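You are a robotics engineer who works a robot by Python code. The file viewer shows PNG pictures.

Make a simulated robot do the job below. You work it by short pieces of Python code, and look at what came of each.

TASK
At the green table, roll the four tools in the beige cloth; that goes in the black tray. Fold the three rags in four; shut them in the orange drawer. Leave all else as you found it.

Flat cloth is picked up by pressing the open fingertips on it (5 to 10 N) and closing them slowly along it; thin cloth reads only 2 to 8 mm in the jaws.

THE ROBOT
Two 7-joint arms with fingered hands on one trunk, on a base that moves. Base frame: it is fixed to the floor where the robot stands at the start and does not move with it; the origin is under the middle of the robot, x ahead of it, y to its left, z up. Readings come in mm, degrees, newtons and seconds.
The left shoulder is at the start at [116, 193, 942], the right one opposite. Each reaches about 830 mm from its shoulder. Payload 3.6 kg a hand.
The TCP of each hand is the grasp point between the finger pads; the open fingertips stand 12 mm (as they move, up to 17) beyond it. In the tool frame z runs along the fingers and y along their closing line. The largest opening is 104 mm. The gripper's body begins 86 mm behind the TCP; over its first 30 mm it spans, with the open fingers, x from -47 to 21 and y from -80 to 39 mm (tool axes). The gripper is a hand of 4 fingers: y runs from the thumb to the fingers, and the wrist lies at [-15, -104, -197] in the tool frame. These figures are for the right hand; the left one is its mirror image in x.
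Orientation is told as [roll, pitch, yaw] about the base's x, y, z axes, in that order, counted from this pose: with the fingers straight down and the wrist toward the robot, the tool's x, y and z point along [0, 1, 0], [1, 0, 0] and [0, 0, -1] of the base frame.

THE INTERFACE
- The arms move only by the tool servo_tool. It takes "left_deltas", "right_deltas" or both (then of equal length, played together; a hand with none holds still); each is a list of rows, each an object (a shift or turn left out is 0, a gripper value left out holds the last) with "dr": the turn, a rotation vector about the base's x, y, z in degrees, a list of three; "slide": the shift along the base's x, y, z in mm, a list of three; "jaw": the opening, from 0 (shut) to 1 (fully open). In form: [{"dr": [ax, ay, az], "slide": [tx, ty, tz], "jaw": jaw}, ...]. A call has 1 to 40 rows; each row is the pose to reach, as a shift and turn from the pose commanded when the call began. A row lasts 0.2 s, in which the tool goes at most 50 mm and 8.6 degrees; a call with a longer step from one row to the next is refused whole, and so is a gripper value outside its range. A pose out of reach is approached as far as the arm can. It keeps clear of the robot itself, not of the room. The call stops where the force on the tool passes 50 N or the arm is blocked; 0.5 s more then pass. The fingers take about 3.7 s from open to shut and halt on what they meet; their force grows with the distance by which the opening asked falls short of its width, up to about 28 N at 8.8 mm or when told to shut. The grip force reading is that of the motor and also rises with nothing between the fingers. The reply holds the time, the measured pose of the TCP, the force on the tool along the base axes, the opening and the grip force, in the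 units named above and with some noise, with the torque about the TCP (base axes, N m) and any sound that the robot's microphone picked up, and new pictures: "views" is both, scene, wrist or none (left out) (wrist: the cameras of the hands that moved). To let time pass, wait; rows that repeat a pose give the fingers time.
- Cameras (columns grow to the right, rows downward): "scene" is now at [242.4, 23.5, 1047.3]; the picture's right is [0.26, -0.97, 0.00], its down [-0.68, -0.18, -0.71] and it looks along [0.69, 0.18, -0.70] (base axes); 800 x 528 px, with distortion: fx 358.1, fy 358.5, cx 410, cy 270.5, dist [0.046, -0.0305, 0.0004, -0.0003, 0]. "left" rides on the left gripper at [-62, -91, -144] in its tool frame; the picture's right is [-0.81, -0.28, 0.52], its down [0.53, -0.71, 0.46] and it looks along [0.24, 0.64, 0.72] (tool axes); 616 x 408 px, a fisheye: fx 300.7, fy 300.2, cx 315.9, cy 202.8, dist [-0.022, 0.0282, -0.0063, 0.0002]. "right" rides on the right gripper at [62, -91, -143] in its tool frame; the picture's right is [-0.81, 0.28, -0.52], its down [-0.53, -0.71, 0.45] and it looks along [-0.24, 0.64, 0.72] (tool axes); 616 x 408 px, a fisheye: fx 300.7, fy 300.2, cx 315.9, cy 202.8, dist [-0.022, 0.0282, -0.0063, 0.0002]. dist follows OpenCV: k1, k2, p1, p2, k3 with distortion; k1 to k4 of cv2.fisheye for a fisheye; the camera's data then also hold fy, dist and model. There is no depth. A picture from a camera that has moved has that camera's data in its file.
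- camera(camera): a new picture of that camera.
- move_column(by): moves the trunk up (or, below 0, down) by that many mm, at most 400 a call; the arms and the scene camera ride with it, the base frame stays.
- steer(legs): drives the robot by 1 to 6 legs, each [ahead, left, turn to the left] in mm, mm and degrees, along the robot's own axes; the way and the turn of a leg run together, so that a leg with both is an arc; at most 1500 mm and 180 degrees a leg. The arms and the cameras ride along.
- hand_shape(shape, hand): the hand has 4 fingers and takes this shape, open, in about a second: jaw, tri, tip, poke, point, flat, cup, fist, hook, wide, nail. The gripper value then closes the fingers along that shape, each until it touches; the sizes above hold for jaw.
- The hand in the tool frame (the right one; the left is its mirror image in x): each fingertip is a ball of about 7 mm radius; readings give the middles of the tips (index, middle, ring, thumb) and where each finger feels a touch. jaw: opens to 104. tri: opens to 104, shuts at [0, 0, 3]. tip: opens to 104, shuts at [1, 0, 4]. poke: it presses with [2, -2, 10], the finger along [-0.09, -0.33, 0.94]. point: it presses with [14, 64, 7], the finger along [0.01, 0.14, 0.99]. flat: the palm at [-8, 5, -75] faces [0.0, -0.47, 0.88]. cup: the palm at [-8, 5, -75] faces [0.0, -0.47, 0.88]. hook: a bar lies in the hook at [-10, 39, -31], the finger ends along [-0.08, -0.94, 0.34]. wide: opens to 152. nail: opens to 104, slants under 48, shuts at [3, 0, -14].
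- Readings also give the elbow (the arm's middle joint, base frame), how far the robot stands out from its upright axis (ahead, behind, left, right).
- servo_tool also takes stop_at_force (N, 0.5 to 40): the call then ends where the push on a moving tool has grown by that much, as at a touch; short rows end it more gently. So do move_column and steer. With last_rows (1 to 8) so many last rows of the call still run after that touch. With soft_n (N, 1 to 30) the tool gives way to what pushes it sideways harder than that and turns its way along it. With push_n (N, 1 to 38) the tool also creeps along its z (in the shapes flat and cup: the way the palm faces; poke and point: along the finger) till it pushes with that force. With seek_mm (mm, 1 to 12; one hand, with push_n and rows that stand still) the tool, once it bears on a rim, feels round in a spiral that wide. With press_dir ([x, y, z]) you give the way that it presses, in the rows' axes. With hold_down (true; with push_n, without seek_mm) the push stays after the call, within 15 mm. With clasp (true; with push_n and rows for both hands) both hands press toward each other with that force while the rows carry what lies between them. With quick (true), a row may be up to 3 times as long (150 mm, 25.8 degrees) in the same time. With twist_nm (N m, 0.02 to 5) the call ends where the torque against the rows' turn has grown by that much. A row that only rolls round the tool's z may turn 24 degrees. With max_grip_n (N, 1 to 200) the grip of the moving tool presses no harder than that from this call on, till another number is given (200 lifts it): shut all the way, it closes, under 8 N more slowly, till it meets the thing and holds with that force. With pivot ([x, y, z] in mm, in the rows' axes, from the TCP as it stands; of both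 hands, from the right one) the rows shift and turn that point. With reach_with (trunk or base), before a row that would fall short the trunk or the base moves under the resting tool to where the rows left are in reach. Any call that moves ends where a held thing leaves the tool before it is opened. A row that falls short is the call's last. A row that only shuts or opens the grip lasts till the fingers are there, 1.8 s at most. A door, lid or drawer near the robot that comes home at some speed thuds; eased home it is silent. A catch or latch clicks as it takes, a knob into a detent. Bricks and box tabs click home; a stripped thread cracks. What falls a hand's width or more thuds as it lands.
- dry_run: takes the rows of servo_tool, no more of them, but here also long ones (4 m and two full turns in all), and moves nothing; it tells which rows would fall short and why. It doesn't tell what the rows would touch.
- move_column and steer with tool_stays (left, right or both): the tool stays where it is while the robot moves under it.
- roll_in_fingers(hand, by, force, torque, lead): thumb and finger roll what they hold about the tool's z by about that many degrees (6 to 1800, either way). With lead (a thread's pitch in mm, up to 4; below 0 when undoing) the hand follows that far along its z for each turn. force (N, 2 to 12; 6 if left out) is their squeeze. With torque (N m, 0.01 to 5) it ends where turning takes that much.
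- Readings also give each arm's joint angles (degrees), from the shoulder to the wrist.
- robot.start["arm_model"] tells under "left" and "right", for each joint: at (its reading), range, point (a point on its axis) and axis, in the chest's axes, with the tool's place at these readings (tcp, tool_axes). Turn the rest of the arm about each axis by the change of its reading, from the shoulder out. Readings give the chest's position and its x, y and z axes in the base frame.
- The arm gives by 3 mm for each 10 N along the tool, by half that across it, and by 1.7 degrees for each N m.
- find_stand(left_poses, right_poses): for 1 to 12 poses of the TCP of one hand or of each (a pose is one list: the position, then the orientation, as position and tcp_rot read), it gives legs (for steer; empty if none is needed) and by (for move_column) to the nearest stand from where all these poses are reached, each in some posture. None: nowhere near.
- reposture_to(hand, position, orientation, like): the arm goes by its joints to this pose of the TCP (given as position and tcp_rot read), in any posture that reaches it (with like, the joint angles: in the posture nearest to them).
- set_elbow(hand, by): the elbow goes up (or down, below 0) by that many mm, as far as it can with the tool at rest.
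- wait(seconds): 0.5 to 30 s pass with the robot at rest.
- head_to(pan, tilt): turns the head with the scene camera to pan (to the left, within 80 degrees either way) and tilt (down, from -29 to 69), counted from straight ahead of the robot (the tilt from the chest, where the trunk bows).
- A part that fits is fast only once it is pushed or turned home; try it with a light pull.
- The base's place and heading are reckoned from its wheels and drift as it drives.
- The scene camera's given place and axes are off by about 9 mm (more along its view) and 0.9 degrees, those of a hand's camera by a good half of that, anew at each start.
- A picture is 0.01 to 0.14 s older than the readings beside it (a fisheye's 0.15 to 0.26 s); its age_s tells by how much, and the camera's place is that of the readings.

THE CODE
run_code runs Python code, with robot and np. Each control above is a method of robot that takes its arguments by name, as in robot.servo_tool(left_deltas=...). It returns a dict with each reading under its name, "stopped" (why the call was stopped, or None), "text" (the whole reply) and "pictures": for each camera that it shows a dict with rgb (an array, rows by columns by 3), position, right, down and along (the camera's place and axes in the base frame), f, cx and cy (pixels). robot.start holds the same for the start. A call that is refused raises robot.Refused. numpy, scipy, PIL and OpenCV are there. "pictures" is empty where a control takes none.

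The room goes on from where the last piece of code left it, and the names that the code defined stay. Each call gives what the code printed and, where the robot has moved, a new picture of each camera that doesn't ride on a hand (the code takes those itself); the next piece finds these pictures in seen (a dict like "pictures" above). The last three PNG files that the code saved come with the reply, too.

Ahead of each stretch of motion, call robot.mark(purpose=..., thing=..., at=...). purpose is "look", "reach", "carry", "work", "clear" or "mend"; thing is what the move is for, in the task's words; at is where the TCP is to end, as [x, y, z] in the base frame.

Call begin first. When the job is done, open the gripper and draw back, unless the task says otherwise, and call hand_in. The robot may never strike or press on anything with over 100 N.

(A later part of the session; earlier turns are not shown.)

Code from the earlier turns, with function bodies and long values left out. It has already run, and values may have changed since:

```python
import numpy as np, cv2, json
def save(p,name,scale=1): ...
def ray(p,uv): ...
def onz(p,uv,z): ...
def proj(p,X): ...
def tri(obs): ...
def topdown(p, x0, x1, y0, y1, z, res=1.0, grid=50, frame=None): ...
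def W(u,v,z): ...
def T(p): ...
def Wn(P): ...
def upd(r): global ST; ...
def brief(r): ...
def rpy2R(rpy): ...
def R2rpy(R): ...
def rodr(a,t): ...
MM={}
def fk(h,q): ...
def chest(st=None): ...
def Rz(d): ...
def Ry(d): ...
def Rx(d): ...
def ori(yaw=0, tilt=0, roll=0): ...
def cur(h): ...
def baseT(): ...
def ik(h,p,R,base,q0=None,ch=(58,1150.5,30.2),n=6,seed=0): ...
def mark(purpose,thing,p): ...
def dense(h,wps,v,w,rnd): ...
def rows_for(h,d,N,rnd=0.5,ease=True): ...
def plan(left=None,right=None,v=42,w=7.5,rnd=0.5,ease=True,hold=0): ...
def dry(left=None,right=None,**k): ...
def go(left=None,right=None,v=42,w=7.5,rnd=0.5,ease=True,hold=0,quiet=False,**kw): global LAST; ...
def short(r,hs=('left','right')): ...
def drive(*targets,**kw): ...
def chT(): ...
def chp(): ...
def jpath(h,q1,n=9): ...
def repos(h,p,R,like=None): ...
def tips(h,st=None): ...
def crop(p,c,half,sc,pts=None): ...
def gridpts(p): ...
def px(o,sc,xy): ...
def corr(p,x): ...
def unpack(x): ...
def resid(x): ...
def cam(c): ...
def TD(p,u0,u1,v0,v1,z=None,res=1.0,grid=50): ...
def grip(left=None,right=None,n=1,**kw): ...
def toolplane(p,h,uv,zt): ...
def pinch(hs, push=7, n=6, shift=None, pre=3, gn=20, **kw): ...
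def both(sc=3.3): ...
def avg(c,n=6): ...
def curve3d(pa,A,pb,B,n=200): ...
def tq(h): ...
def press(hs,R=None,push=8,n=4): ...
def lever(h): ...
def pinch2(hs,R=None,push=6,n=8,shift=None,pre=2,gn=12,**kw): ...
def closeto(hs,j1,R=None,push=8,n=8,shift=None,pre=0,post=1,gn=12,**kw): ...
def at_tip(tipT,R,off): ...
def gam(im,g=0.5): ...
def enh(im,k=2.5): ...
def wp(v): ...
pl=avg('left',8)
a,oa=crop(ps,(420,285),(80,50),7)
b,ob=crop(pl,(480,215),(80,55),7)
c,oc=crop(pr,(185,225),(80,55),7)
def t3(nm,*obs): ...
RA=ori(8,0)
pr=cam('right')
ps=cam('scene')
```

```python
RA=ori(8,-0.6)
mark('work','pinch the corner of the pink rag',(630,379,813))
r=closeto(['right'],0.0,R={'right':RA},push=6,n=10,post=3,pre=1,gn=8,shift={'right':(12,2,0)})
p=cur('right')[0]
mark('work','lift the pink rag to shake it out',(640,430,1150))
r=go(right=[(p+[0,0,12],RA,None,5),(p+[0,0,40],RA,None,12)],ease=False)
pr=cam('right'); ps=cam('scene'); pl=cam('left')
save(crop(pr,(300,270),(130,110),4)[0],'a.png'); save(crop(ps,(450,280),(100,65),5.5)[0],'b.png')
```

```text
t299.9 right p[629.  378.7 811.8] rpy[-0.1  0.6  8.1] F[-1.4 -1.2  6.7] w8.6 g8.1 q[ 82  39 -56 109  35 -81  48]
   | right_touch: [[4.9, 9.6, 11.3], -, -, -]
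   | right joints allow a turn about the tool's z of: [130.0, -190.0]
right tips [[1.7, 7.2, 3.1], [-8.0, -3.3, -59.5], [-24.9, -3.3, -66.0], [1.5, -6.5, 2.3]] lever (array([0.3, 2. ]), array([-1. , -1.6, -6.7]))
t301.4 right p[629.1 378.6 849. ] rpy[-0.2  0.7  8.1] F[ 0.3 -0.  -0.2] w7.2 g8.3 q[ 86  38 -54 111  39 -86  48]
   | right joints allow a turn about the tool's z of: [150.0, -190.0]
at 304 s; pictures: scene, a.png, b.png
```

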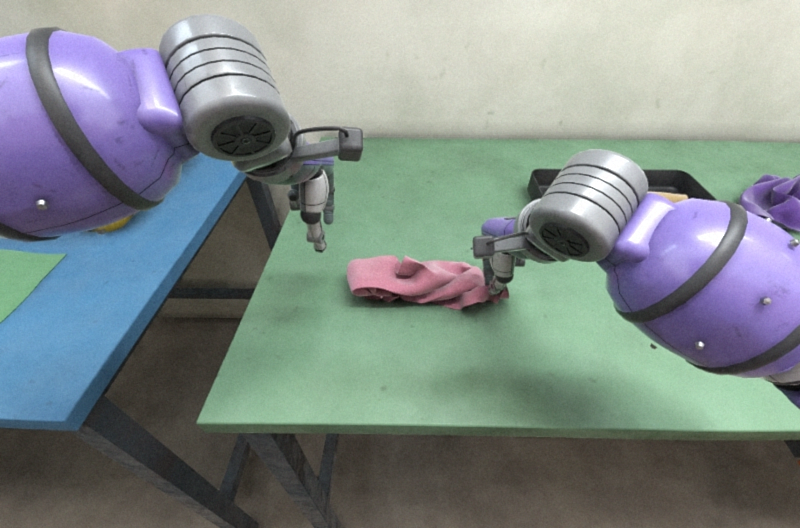

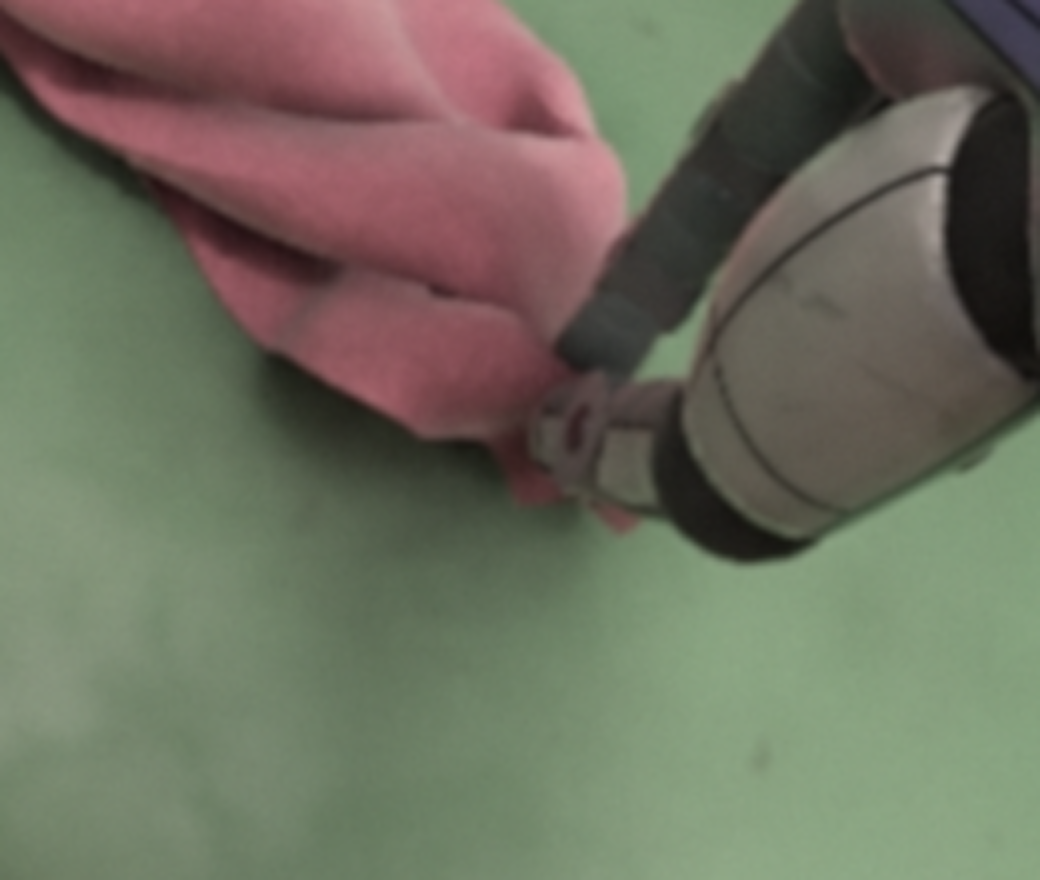

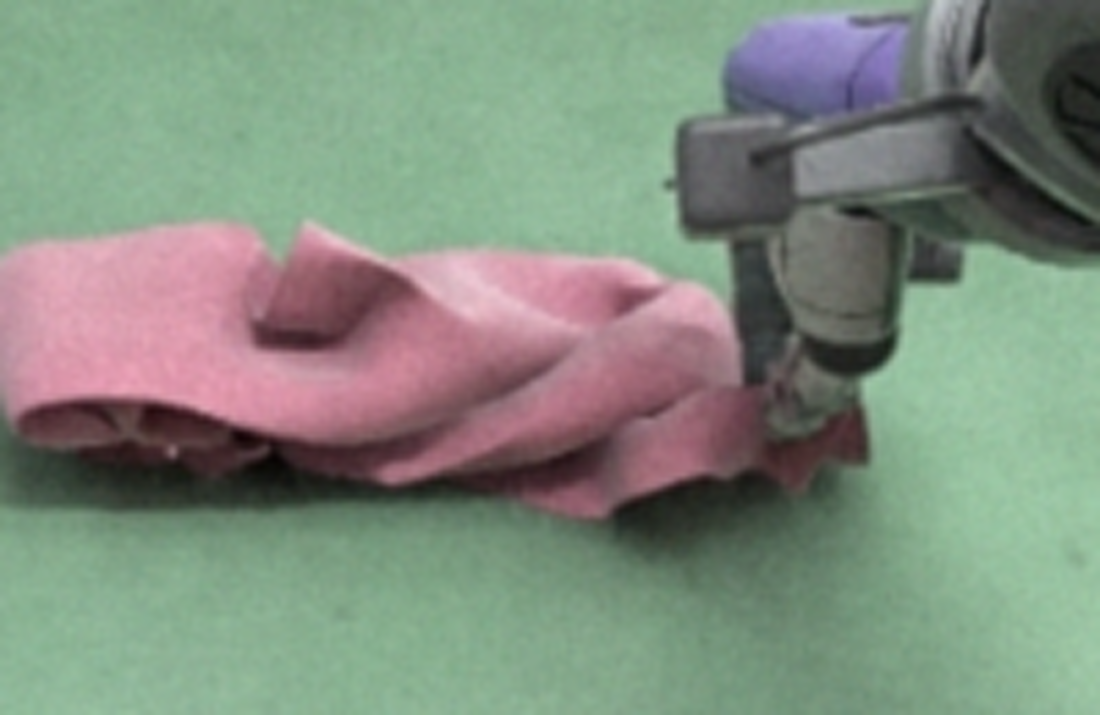

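```python
print(chp())
for tl in (30,45,60):
  for yw in (10,35):
    q,e,m,el=ik('right',(660,450,1195),ori(yw,tl),baseT(),ch=chp()); print(tl,yw,q.round(),round(e,1),round(m),el.round())
Rr=ori(25,45)
wr=[((635,395,920),ori(10,5),None,35),((650,430,1060),ori(18,25),None),((660,450,1195),Rr,None)]
wl=[((600,620,975),ori(-40,45),0.45)]
r=dry(left=wl,right=wr)
```

```text
(59.691455252689515, 1115.0, 32.40496780222446)
30 10 [131.  31. -60. 108.  48. -89.  57.] 0.0 26 [ 425.  162. 1161.]
30 35 [123.  37. -50. 103.  67. -70.  29.] 0.0 41 [ 413.  131. 1128.]
45 10 [120.  33. -55. 119.  28. -86.  58.] 0.0 25 [ 427.  154. 1108.]
45 35 [107.  37. -37. 114.  52. -63.  30.] 0.0 30 [ 408.  128. 1057.]
60 10 [112.  36. -57. 126.   7. -79.  65.] 0.0 18 [ 417.  140. 1071.]
60 35 [ 93.  36. -31. 120.  37. -49.  32.] 0.0 24 [390. 128. 999.]
rows 10 every row is in reach
left fingertips at the last pose, as now bent (base frame): [[365.0, 784.0, 991.0], [314.0, 812.0, 1005.0], [312.0, 829.0, 1009.0], [328.0, 797.0, 953.0]]
right fingertips at the last pose, as now bent (base frame): [[465.0, 658.0, 1198.0], [436.0, 616.0, 1234.0], [444.0, 600.0, 1239.0], [459.0, 649.0, 1190.0]]
at 307 s; pictures: scene
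```

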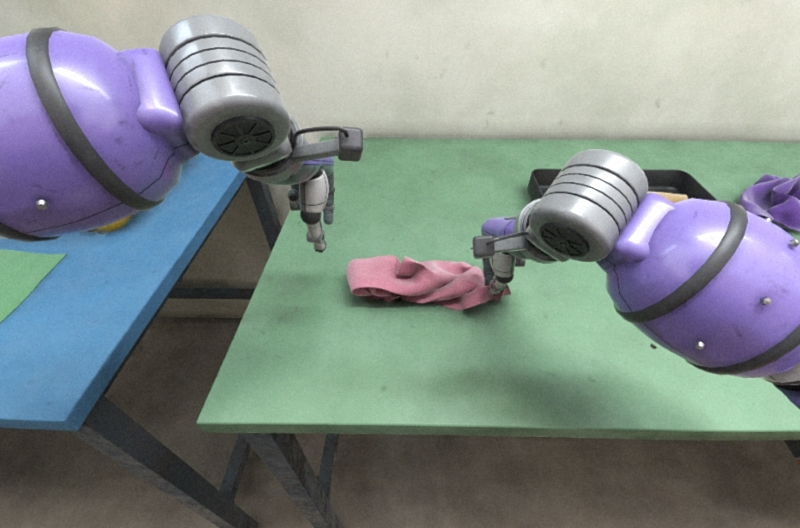

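```python
Rr=ori(25,32)
wr=[((635,395,920),ori(10,3),None,30),((650,430,1060),ori(18,18),None,38),((660,450,1200),Rr,None,38)]
wl=[((600,630,975),ori(-40,35),0.45)]
r=go(left=wl,right=wr,hold=3)
pr=cam('right'); ps=cam('scene'); pl=cam('left')
save(ps,'a.png',1.6); save(pl,'b.png',1.8); save(pr,'c.png',1.6)
```

```text
t312.7 left p[600.2 629.7 974.8] rpy[  0.  -34.9 -39.7] F[-0.3  1.1 -0.1] w46.1 g0.0 q[107  74 -78 127  51 -22  35]
t312.7 right p[ 659.9  450.  1200.2] rpy[  0.6 -32.1  24.5] F[-0.6  0.7  0.5] w7.2 g8.0 q[116  28 -39 107  49 -85  35]
   | left joints allow a turn about the tool's z of: [0.0, -140.0]
   | right joints allow a turn about the tool's z of: [160.0, -130.0]
at 315 s; pictures: scene, a.png, b.png, c.png
```

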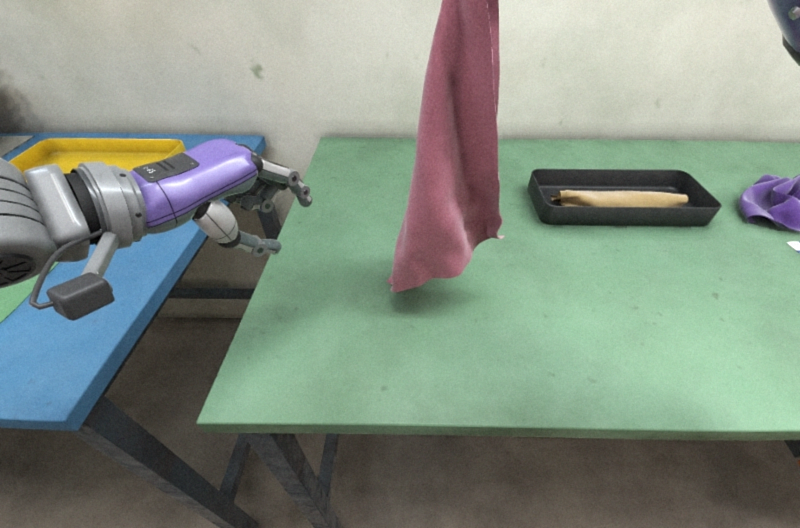

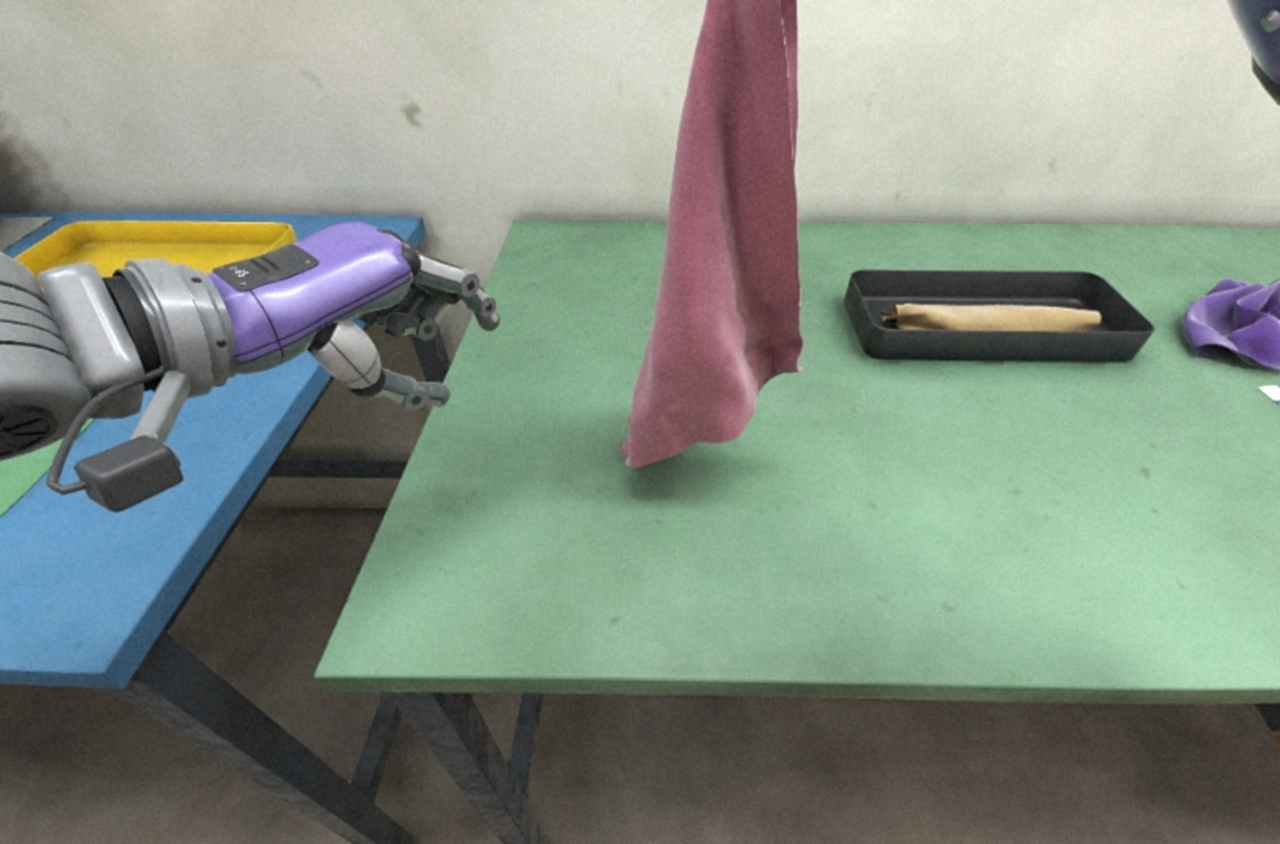

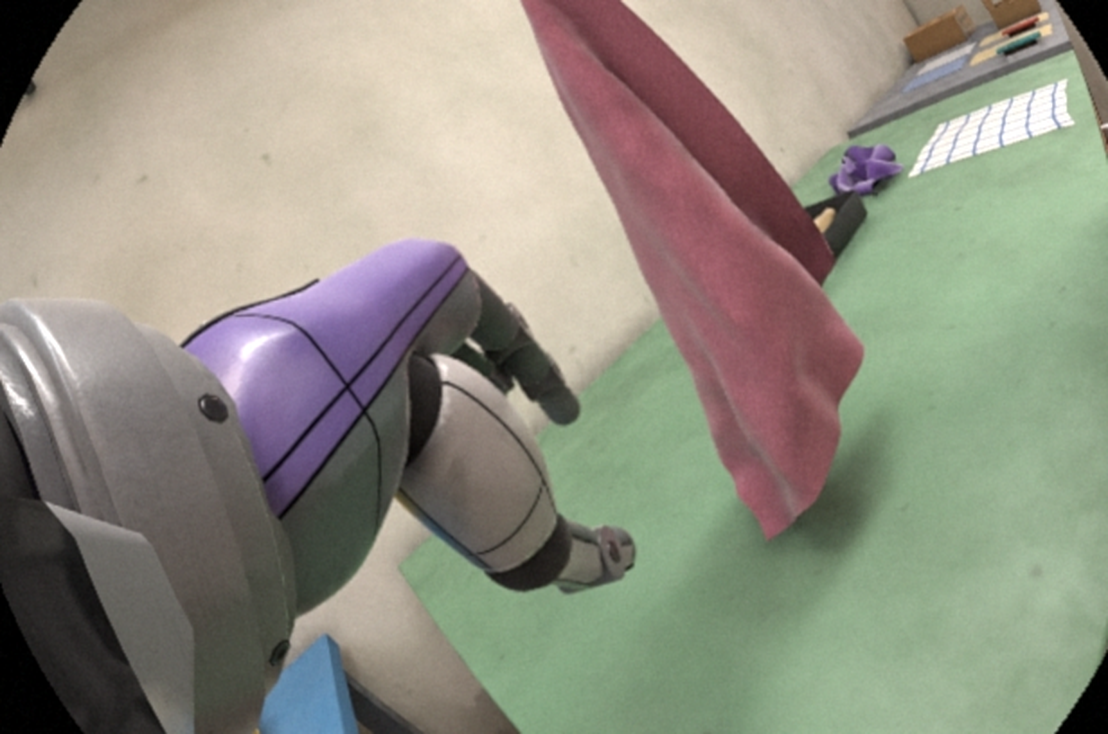

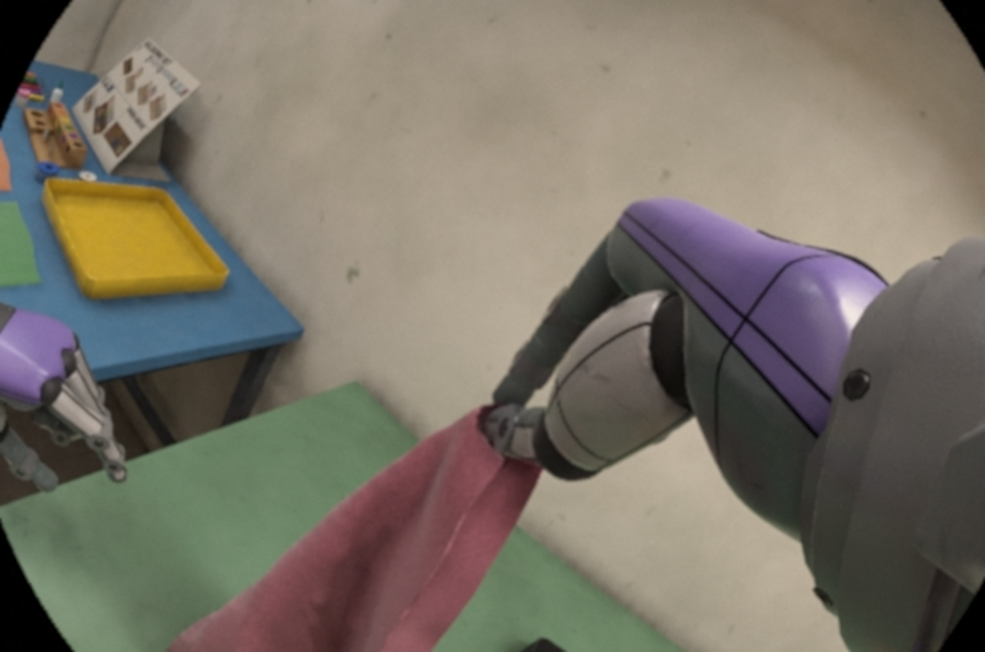

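```python
ps=avg('scene',8); pl=avg('left',8); pr=avg('right',8)
a,oa=crop(ps,(450,155),(100,155),3.6); b,ob=crop(pl,(400,160),(120,160),3.6); c,oc=crop(pr,(240,320),(140,90),4)
print(oa,ob,oc)
save(gam(a,0.7) if False else a,'a.png');save(b,'b.png');save(c,'c.png')
```

```text
(350, 0) (280, 0) (100, 230)
at 316 s; pictures: a.png, b.png, c.png
```

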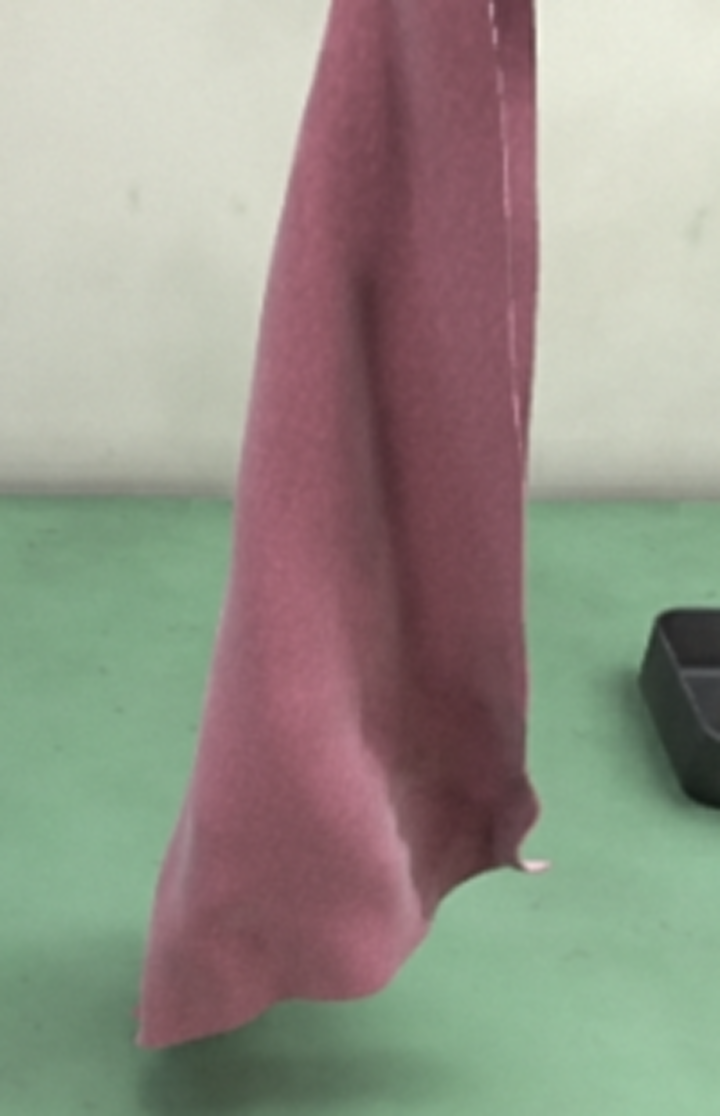

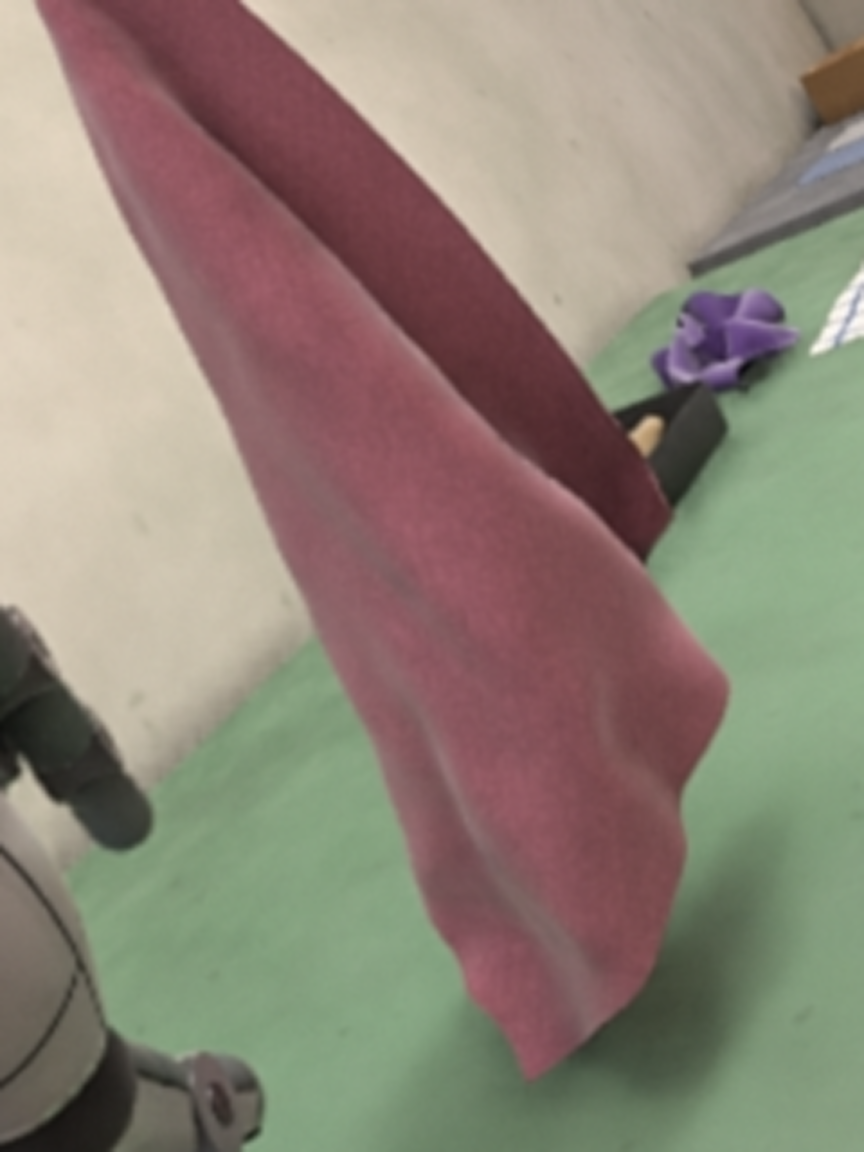

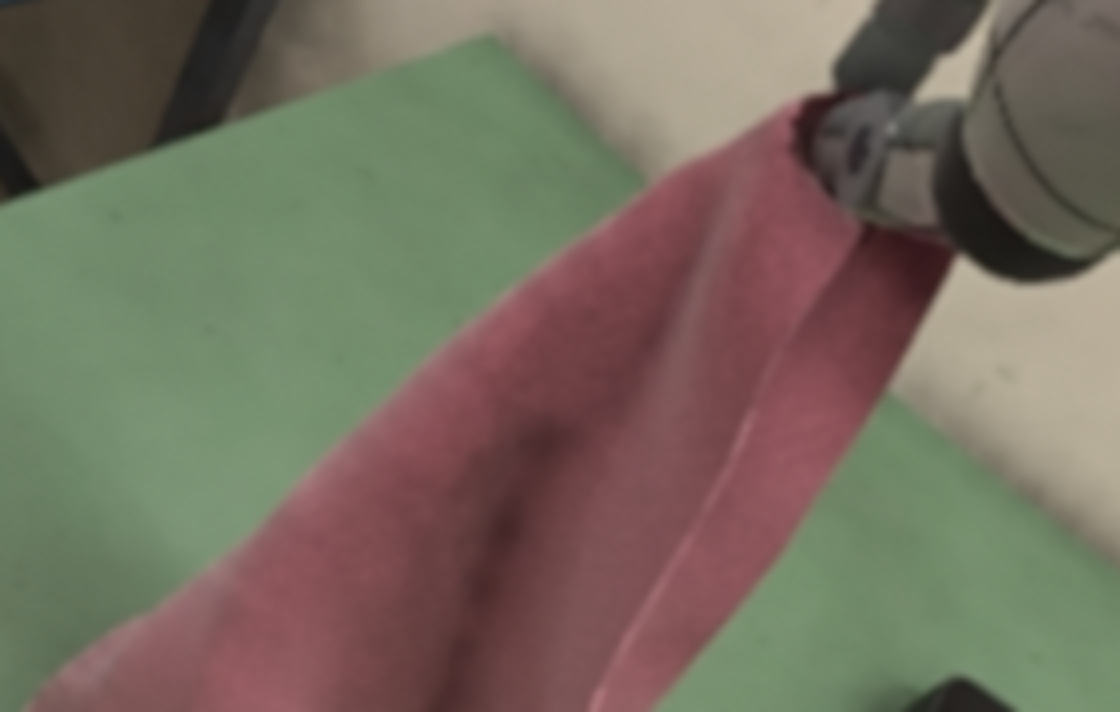

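```python
t3('C',(ps,px(oa,3.6,(140,1046))),(pl,px(ob,3.6,(533,1080))))
t3('B',(ps,px(oa,3.6,(549,865))),(pl,px(ob,3.6,(672,513))))
t3('B2',(ps,px(oa,3.6,(540,808))),(pl,px(ob,3.6,(672,513))))
t3('B3',(ps,px(oa,3.6,(520,862))),(pl,px(ob,3.6,(672,513))))
t3('lobe',(ps,px(oa,3.6,(428,925))),(pl,px(ob,3.6,(728,690))))
t3('lobe2',(ps,px(oa,3.6,(380,990))),(pl,px(ob,3.6,(728,690))))
A_=[px(oa,3.6,x) for x in [(492,5),(505,170),(516,380),(524,500),(526,640),(527,770),(540,808)]]
B_=[px(ob,3.6,x) for x in [(240,0),(330,85),(430,190),(520,295),(600,400),(645,460),(672,513)]]
print(curve3d(ps,A_,pl,B_).round(1))
a,oa2=crop(ps,(490,230),(30,30),14); b,ob2=crop(pl,(460,140),(30,30),14)
save(np.hstack([a,b]),'a.png')
```

```text
C [673.2 528.1 796.8] [6.2, 6.2]
B [637.5 376.1 923.4] [0.9, 0.9]
B2 [641.6 380.  932.8] [11.0, 11.0]
B3 [630.4 388.4 929.1] [1.9, 1.9]
lobe [630.6 415.5 883.6] [13.2, 13.2]
lobe2 [609.9 434.7 886.7] [1.2, 1.2]
[[ 640.7  427.2 1152.3   16.7]
 [ 632.7  427.6 1136.4    1.4]
 [ 631.1  417.8 1091.     0.2]
 [ 631.   410.1 1059.4    0.2]
 [ 629.5  402.4 1017.7    0.2]
 [ 628.8  393.8  971.3    0.2]
 [ 631.4  386.   954.     0. ]]
at 316 s; pictures: a.png
```

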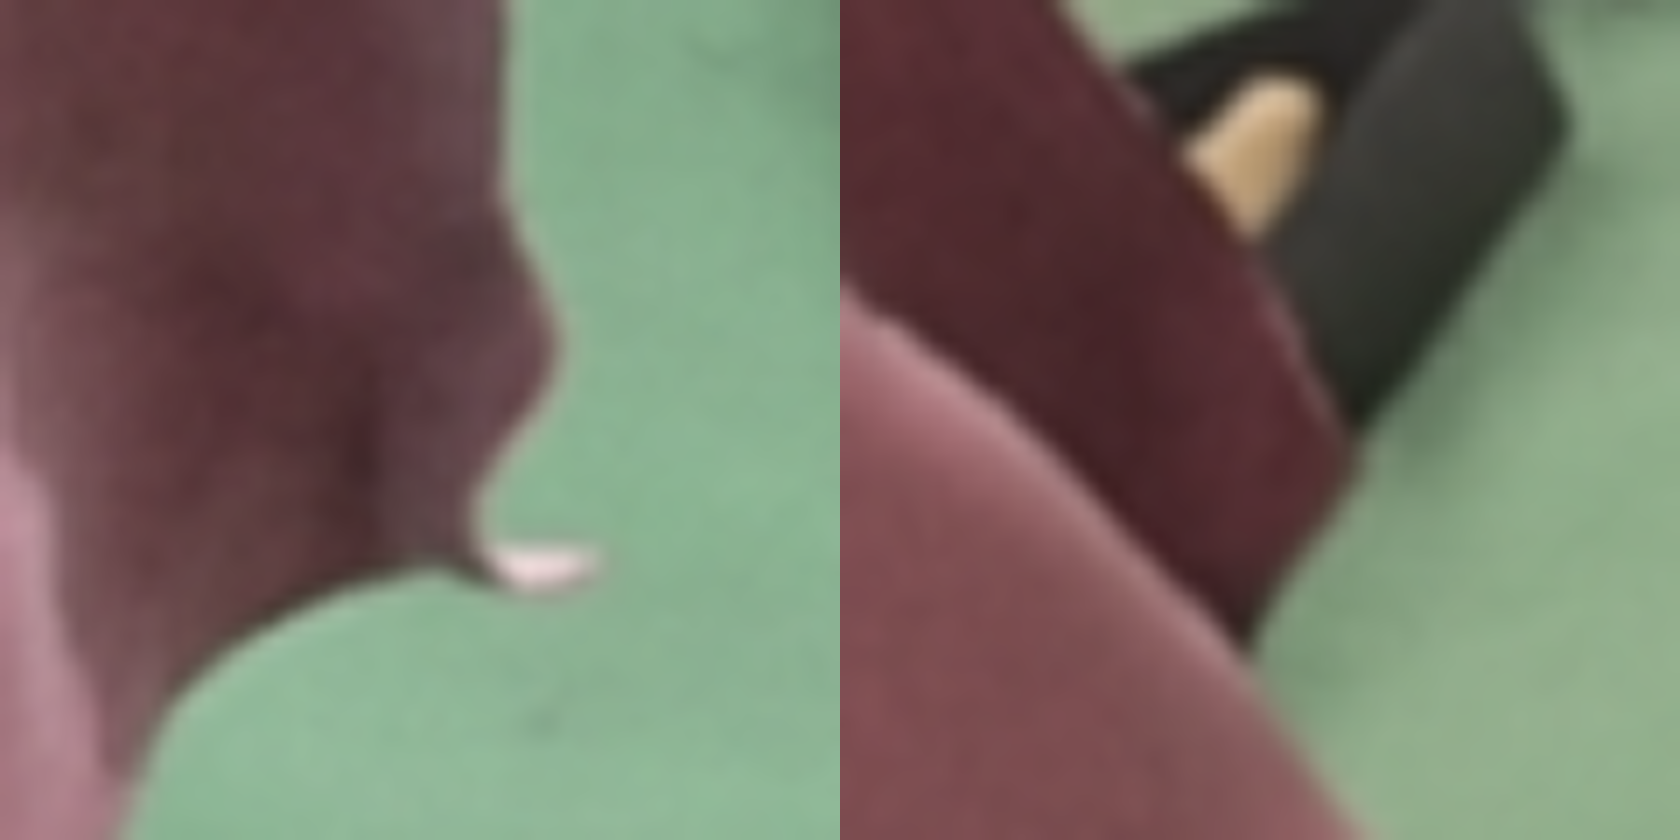

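```python
A_=[px(ob2,14,(x-840,y)) for x,y in [(1250,245),(1300,350),(1360,450),(1320,525),(1280,585),(1255,650)]]
B1=[px(oa2,14,x) for x in [(505,0),(503,190),(560,345),(520,420),(475,500),(490,555)]]
B2=[px(oa2,14,x) for x in [(490,585),(440,570),(340,595),(240,650),(170,720),(125,830)]]
print(curve3d(pl,A_[:4],ps,B1).round(1)); print(curve3d(pl,A_[2:],ps,B2).round(1))
print(T(pl['position']),T(ps['position']),T(pr['position']))
def frame(z,y):
    z=np.array(z,float);z/=np.linalg.norm(z);y=np.array(y,float);y=y-z*(y@z);y/=np.linalg.norm(y);return np.stack([np.cross(y,z),y,z],1)
def hs(h,az,dn=15,rl=0):
    # handshake pose: fingers point at bearing az, dn degrees downward; rl rolls toward palm-down
    z=Rz(az)@np.array([np.cos(np.radians(dn)),0,-np.sin(np.radians(dn))]); s=1 if h=='left' else -1
    y=Rz(az)@np.array([0,s,0.]); up=np.cross(z,Rz(az)@np.array([0,1,0.]))
    return frame(z,y*np.cos(np.radians(rl))+up*np.sin(np.radians(rl)))
for az in (0,-20,-40):
  for dn in (0,25):
    q,e,m,el=ik('left',(650,395,945),hs('left',az,dn),baseT(),ch=chp()); print(az,dn,q.round(),round(e,1),round(m),el.round())
print(MM['left']['rng'])
for yw in (0,-20,-40):
    q,e,m,el=ik('right',(660,400,1200),ori(yw,32),baseT(),ch=chp()); print(yw,q.round(),round(e,1),round(m),el.round())
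```

```text
[[628.1 388.8 948.7   0. ]
 [627.  391.3 939.4   0. ]
 [629.9 387.7 929.2   1.9]
 [639.  385.1 922.1   1.6]]
[[615.8 407.8 935.9   0. ]
 [625.1 404.2 929.    0. ]
 [635.  399.4 922.6   0. ]
 [653.4 381.4 909.1   0. ]]
[ 438.12  686.27 1047.88] [ 280.46  492.65 1216.16] [ 492.22  440.58 1274.13]
0 0 [ 80. -17. -75.  69. 128. 113.  -8.] 0.0 2 [367. 567. 914.]
0 25 [ 133.  -22. -119.   74. -123.  110.   26.] 0.1 1 [ 427.  549. 1140.]
-20 0 [ 86.  -1. -85.  91. 142. 106.  -6.] 0.0 9 [399. 652. 920.]
-20 25 [ 138.  -11. -121.   96. -134.  100.   26.] 0.0 12 [ 443.  605. 1170.]
-40 0 [ 121.    4. -123.  105.   -5.  -99. -148.] 0.0 16 [ 460.  685. 1083.]
-40 25 [ 86.   9. -71. 109. -13. -95. 144.] 0.0 20 [405. 707. 927.]
[[ -66.  170.]
 [ -23.  147.]
 [-147.  147.]
 [   2.  144.]
 [-164.  164.]
 [-115.  115.]
 [-172.  172.]]
0 [140.  38. -71. 111.  48. -90.  66.] 0.0 25 [ 398.  130. 1193.]
-20 [ 153.   28.  -88.  105.   50. -102.   85.] 0.0 13 [ 398.  179. 1252.]
-40 [ 163.   15. -103.   91.   62. -110.   99.] 0.0 5 [ 389.  246. 1300.]
at 316 s; pictures: none, as the robot has not moved
```

```python
for v_ in (300,360):
  for yw,tl,rl in ((-25,32,0),(-25,45,0),(-25,45,20),(-25,45,-20),(-35,45,20),(-25,30,25)):
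    R=ori(yw,tl,rl);q,e,m,el=ik('right',(660,v_,1200),R,baseT(),ch=chp(),n=2); print(v_,yw,tl,rl,q.round(),round(e,1),round(m),el.round(),R[:,2].round(2))
for v_ in (320,380):
 for az in (-45,-60):
  for dn,rl in ((15,0),(30,0),(30,20)):
    q,e,m,el=ik('left',(620,v_,945),hs('left',az,dn,rl),baseT(),ch=chp(),n=1); print(v_,az,dn,rl,q.round(),round(e,1),round(m),el.round())
```

```text
300 -25 32 0 [ 151.   42.  -85.  109.   47. -102.   79.] 0.0 13 [ 371.  114. 1225.] [ 0.48 -0.22 -0.85]
300 -25 45 0 [ 148.   44.  -87.  118.   32. -103.   83.] 0.0 12 [ 373.  106. 1210.] [ 0.64 -0.3  -0.71]
300 -25 45 20 [130.  55. -67. 125.  29. -87.  83.] 0.0 19 [ 349.   61. 1143.] [ 0.75  0.03 -0.66]
300 -25 45 -20 [  95.   -9.  -18.  108.  -54. -100.    1.] 0.0 14 [435. 360. 988.] [ 0.46 -0.59 -0.66]
300 -35 45 20 [140.  50. -80. 123.  28. -98.  92.] 0.0 17 [ 363.   83. 1178.] [ 0.74 -0.1  -0.66]
300 -25 30 25 [133.  55. -64. 117.  48. -85.  82.] 0.0 27 [ 347.   61. 1154.] [ 0.59  0.19 -0.78]
360 -25 32 0 [ 154.   32.  -89.  106.   50. -104.   85.] 0.0 11 [ 388.  160. 1252.] [ 0.48 -0.22 -0.85]
360 -25 45 0 [ 153.   33.  -94.  114.   37. -106.   91.] 0.0 9 [ 391.  156. 1245.] [ 0.64 -0.3  -0.71]
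360 -25 45 20 [137.  45. -76. 123.  28. -93.  90.] 0.0 21 [ 382.  100. 1172.] [ 0.75  0.03 -0.66]
360 -25 45 -20 [  98.  -13.  -25.  101.  -57. -104.    7.] 0.0 10 [ 434.  383. 1001.] [ 0.46 -0.59 -0.66]
360 -35 45 20 [  92.   -6.  -17.  120.  -32. -101.   24.] 0.0 14 [430. 346. 972.] [ 0.74 -0.1  -0.66]
360 -25 30 25 [138.  46. -70. 116.  46. -90.  89.] 0.0 25 [ 376.   96. 1178.] [ 0.59  0.19 -0.78]
320 -45 15 0 [ 86.   2. -80. 103. -22. -90. 156.] 0.0 16 [404. 667. 925.]
320 -45 30 0 [ 86.  -3. -71. 102. -12. -97. 138.] 0.0 18 [403. 642. 928.]
320 -45 30 20 [ 87.   3. -77. 105. -19. -88. 128.] 0.0 26 [407. 673. 929.]
320 -60 15 0 [ 86.  11. -78. 109. -15. -71. 151.] 0.0 21 [403. 719. 926.]
320 -60 30 0 [ 87.   6. -69. 108.  -2. -82. 131.] 0.0 29 [407. 691. 929.]
320 -60 30 20 [ 87.  11. -74. 109. -10. -69. 122.] 0.0 34 [405. 721. 929.]
380 -45 15 0 [ 86.  13. -80. 114. -20. -89. 156.] 0.0 16 [401. 727. 925.]
380 -45 30 0 [ 86.   8. -71. 113.  -8. -98. 138.] 0.0 17 [406. 702. 928.]
380 -45 30 20 [ 87.  14. -76. 115. -16. -87. 128.] 0.0 28 [403. 733. 929.]
380 -60 15 0 [ 85.  22. -75. 117. -13. -69. 150.] 0.0 22 [389. 777. 926.]
380 -60 30 0 [ 85.  17. -67. 117.   2. -81. 130.] 0.0 27 [399. 750. 929.]
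380 -60 30 20 [ 85.  22. -71. 118.  -8. -66. 121.] 0.0 26 [390. 779. 929.]
at 316 s; pictures: none, as the robot has not moved
```

```python
Rr=ori(-23,30,12)
wr=[((690,390,1210),Rr,None,15)]
Rl=hs('left',-47,25,12)
wl=[((560,500,980),Rl,0.4,22),((565,430,980),Rl,0.4,20)]
r=dry(left=wl,right=wr,w=5)
```

```text
rows 21 every row is in reach
left fingertips at the last pose, as now bent (base frame): [[397.0, 624.0, 984.0], [335.0, 620.0, 991.0], [323.0, 627.0, 980.0], [365.0, 574.0, 973.0]]
right fingertips at the last pose, as now bent (base frame): [[517.0, 608.0, 1211.0], [478.0, 588.0, 1257.0], [475.0, 570.0, 1259.0], [505.0, 606.0, 1206.0]]
at 316 s; pictures: scene
```

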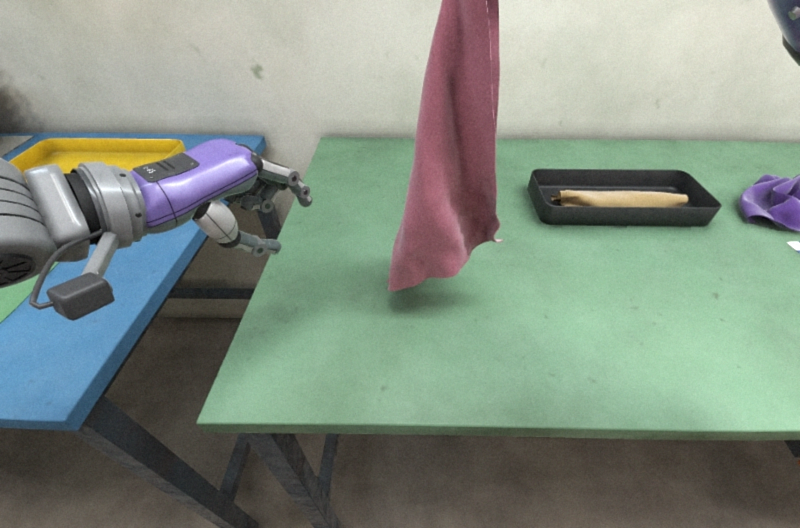

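```python
mark('reach','second corner of the pink rag',(630,360,950))
r=go(left=wl,right=wr,w=6.5,hold=3)
ps=avg('scene',4); pl=avg('left',4)
save(ps,'a.png',1.6); save(pl,'b.png',1.8)
```

```text
t319.9 left p[564.1 430.1 980.5] rpy[-64.7 -11.2  37.7] F[-0.9  1.6 -0.4] w42.5 g0.1 q[ 72  17 -64 134 -21 -93 120]
t319.9 right p[ 690.3  390.  1210. ] rpy[ 11.7 -30.1 -22.9] F[-0.4  0.7  0.1] w7.2 g7.4 q[ 123   22  -48  101   24 -109   63]
   | left joints allow a turn about the tool's z of: [360.0, -50.0]
   | right joints allow a turn about the tool's z of: [110.0, -150.0]
at 320 s; pictures: scene, a.png, b.png
```

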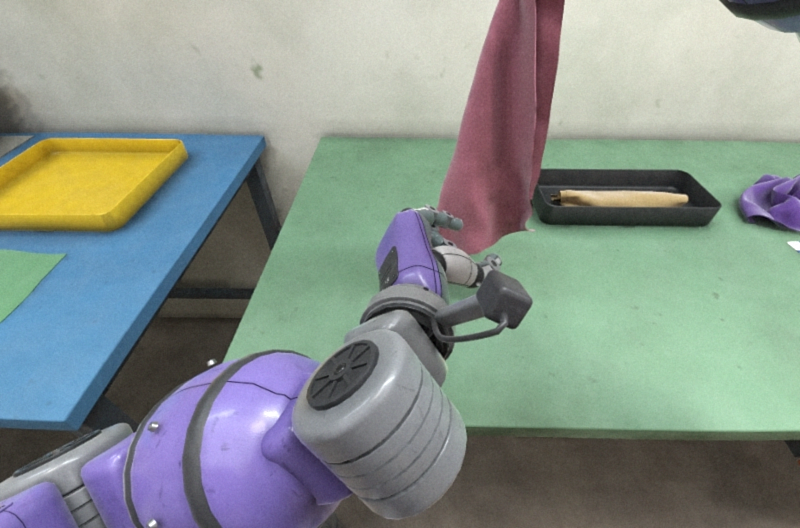

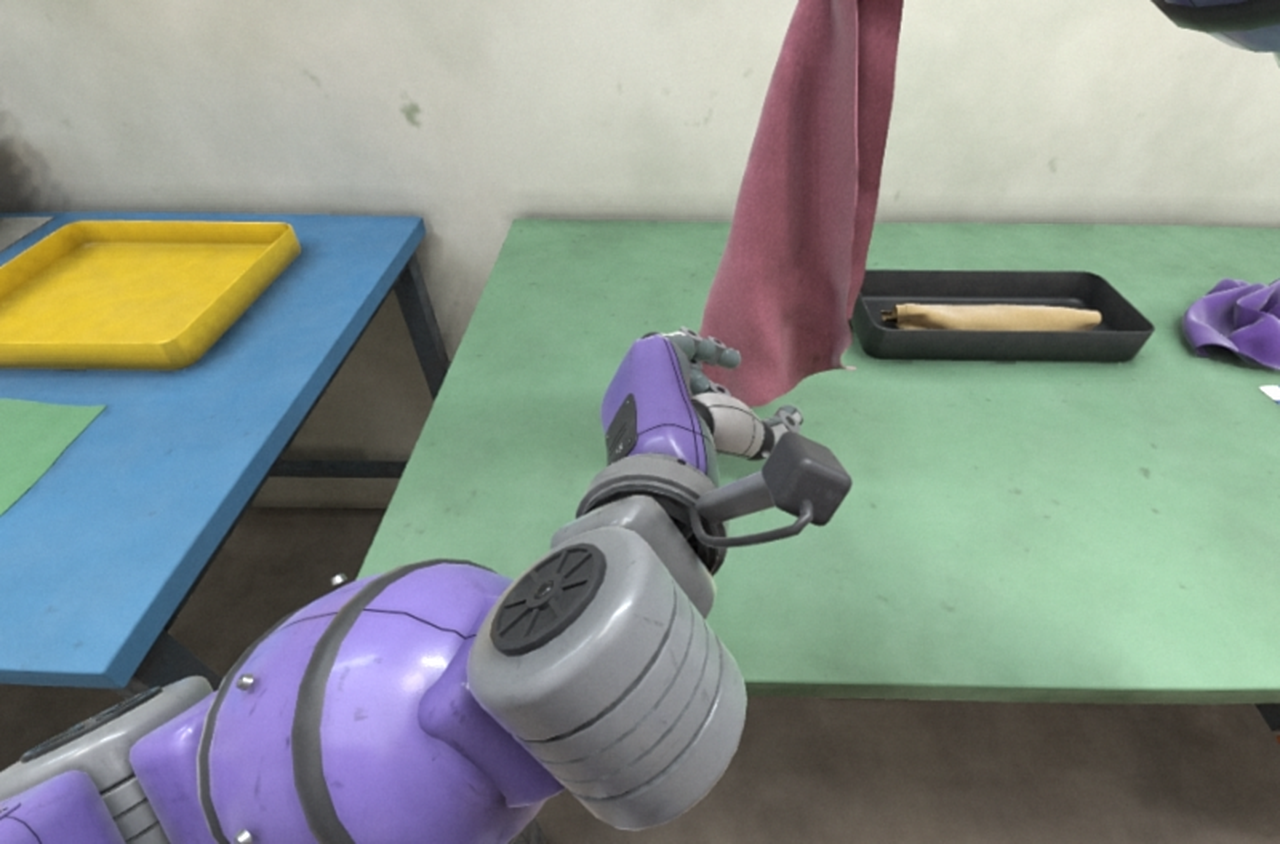

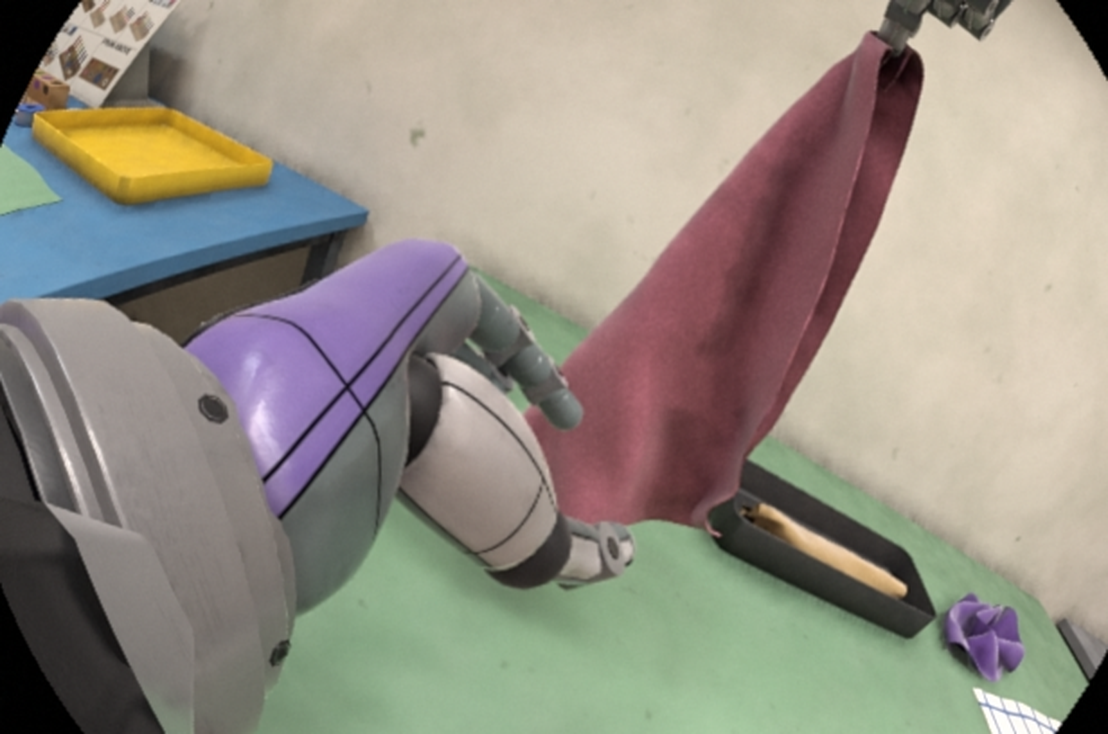

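```python
ps=avg('scene',6); pl=avg('left',6); pr=avg('right',4)
a,oa=crop(ps,(500,140),(80,140),4); b,ob=crop(pl,(410,160),(110,160),3.5)
print(oa,ob,a.shape,b.shape)
save(np.hstack([a,b]),'a.png'); save(pr,'c.png',1.6)
```

```text
(420, 0) (300, 0) (1120, 640, 3) (1120, 770, 3)
at 320 s; pictures: a.png, c.png
```

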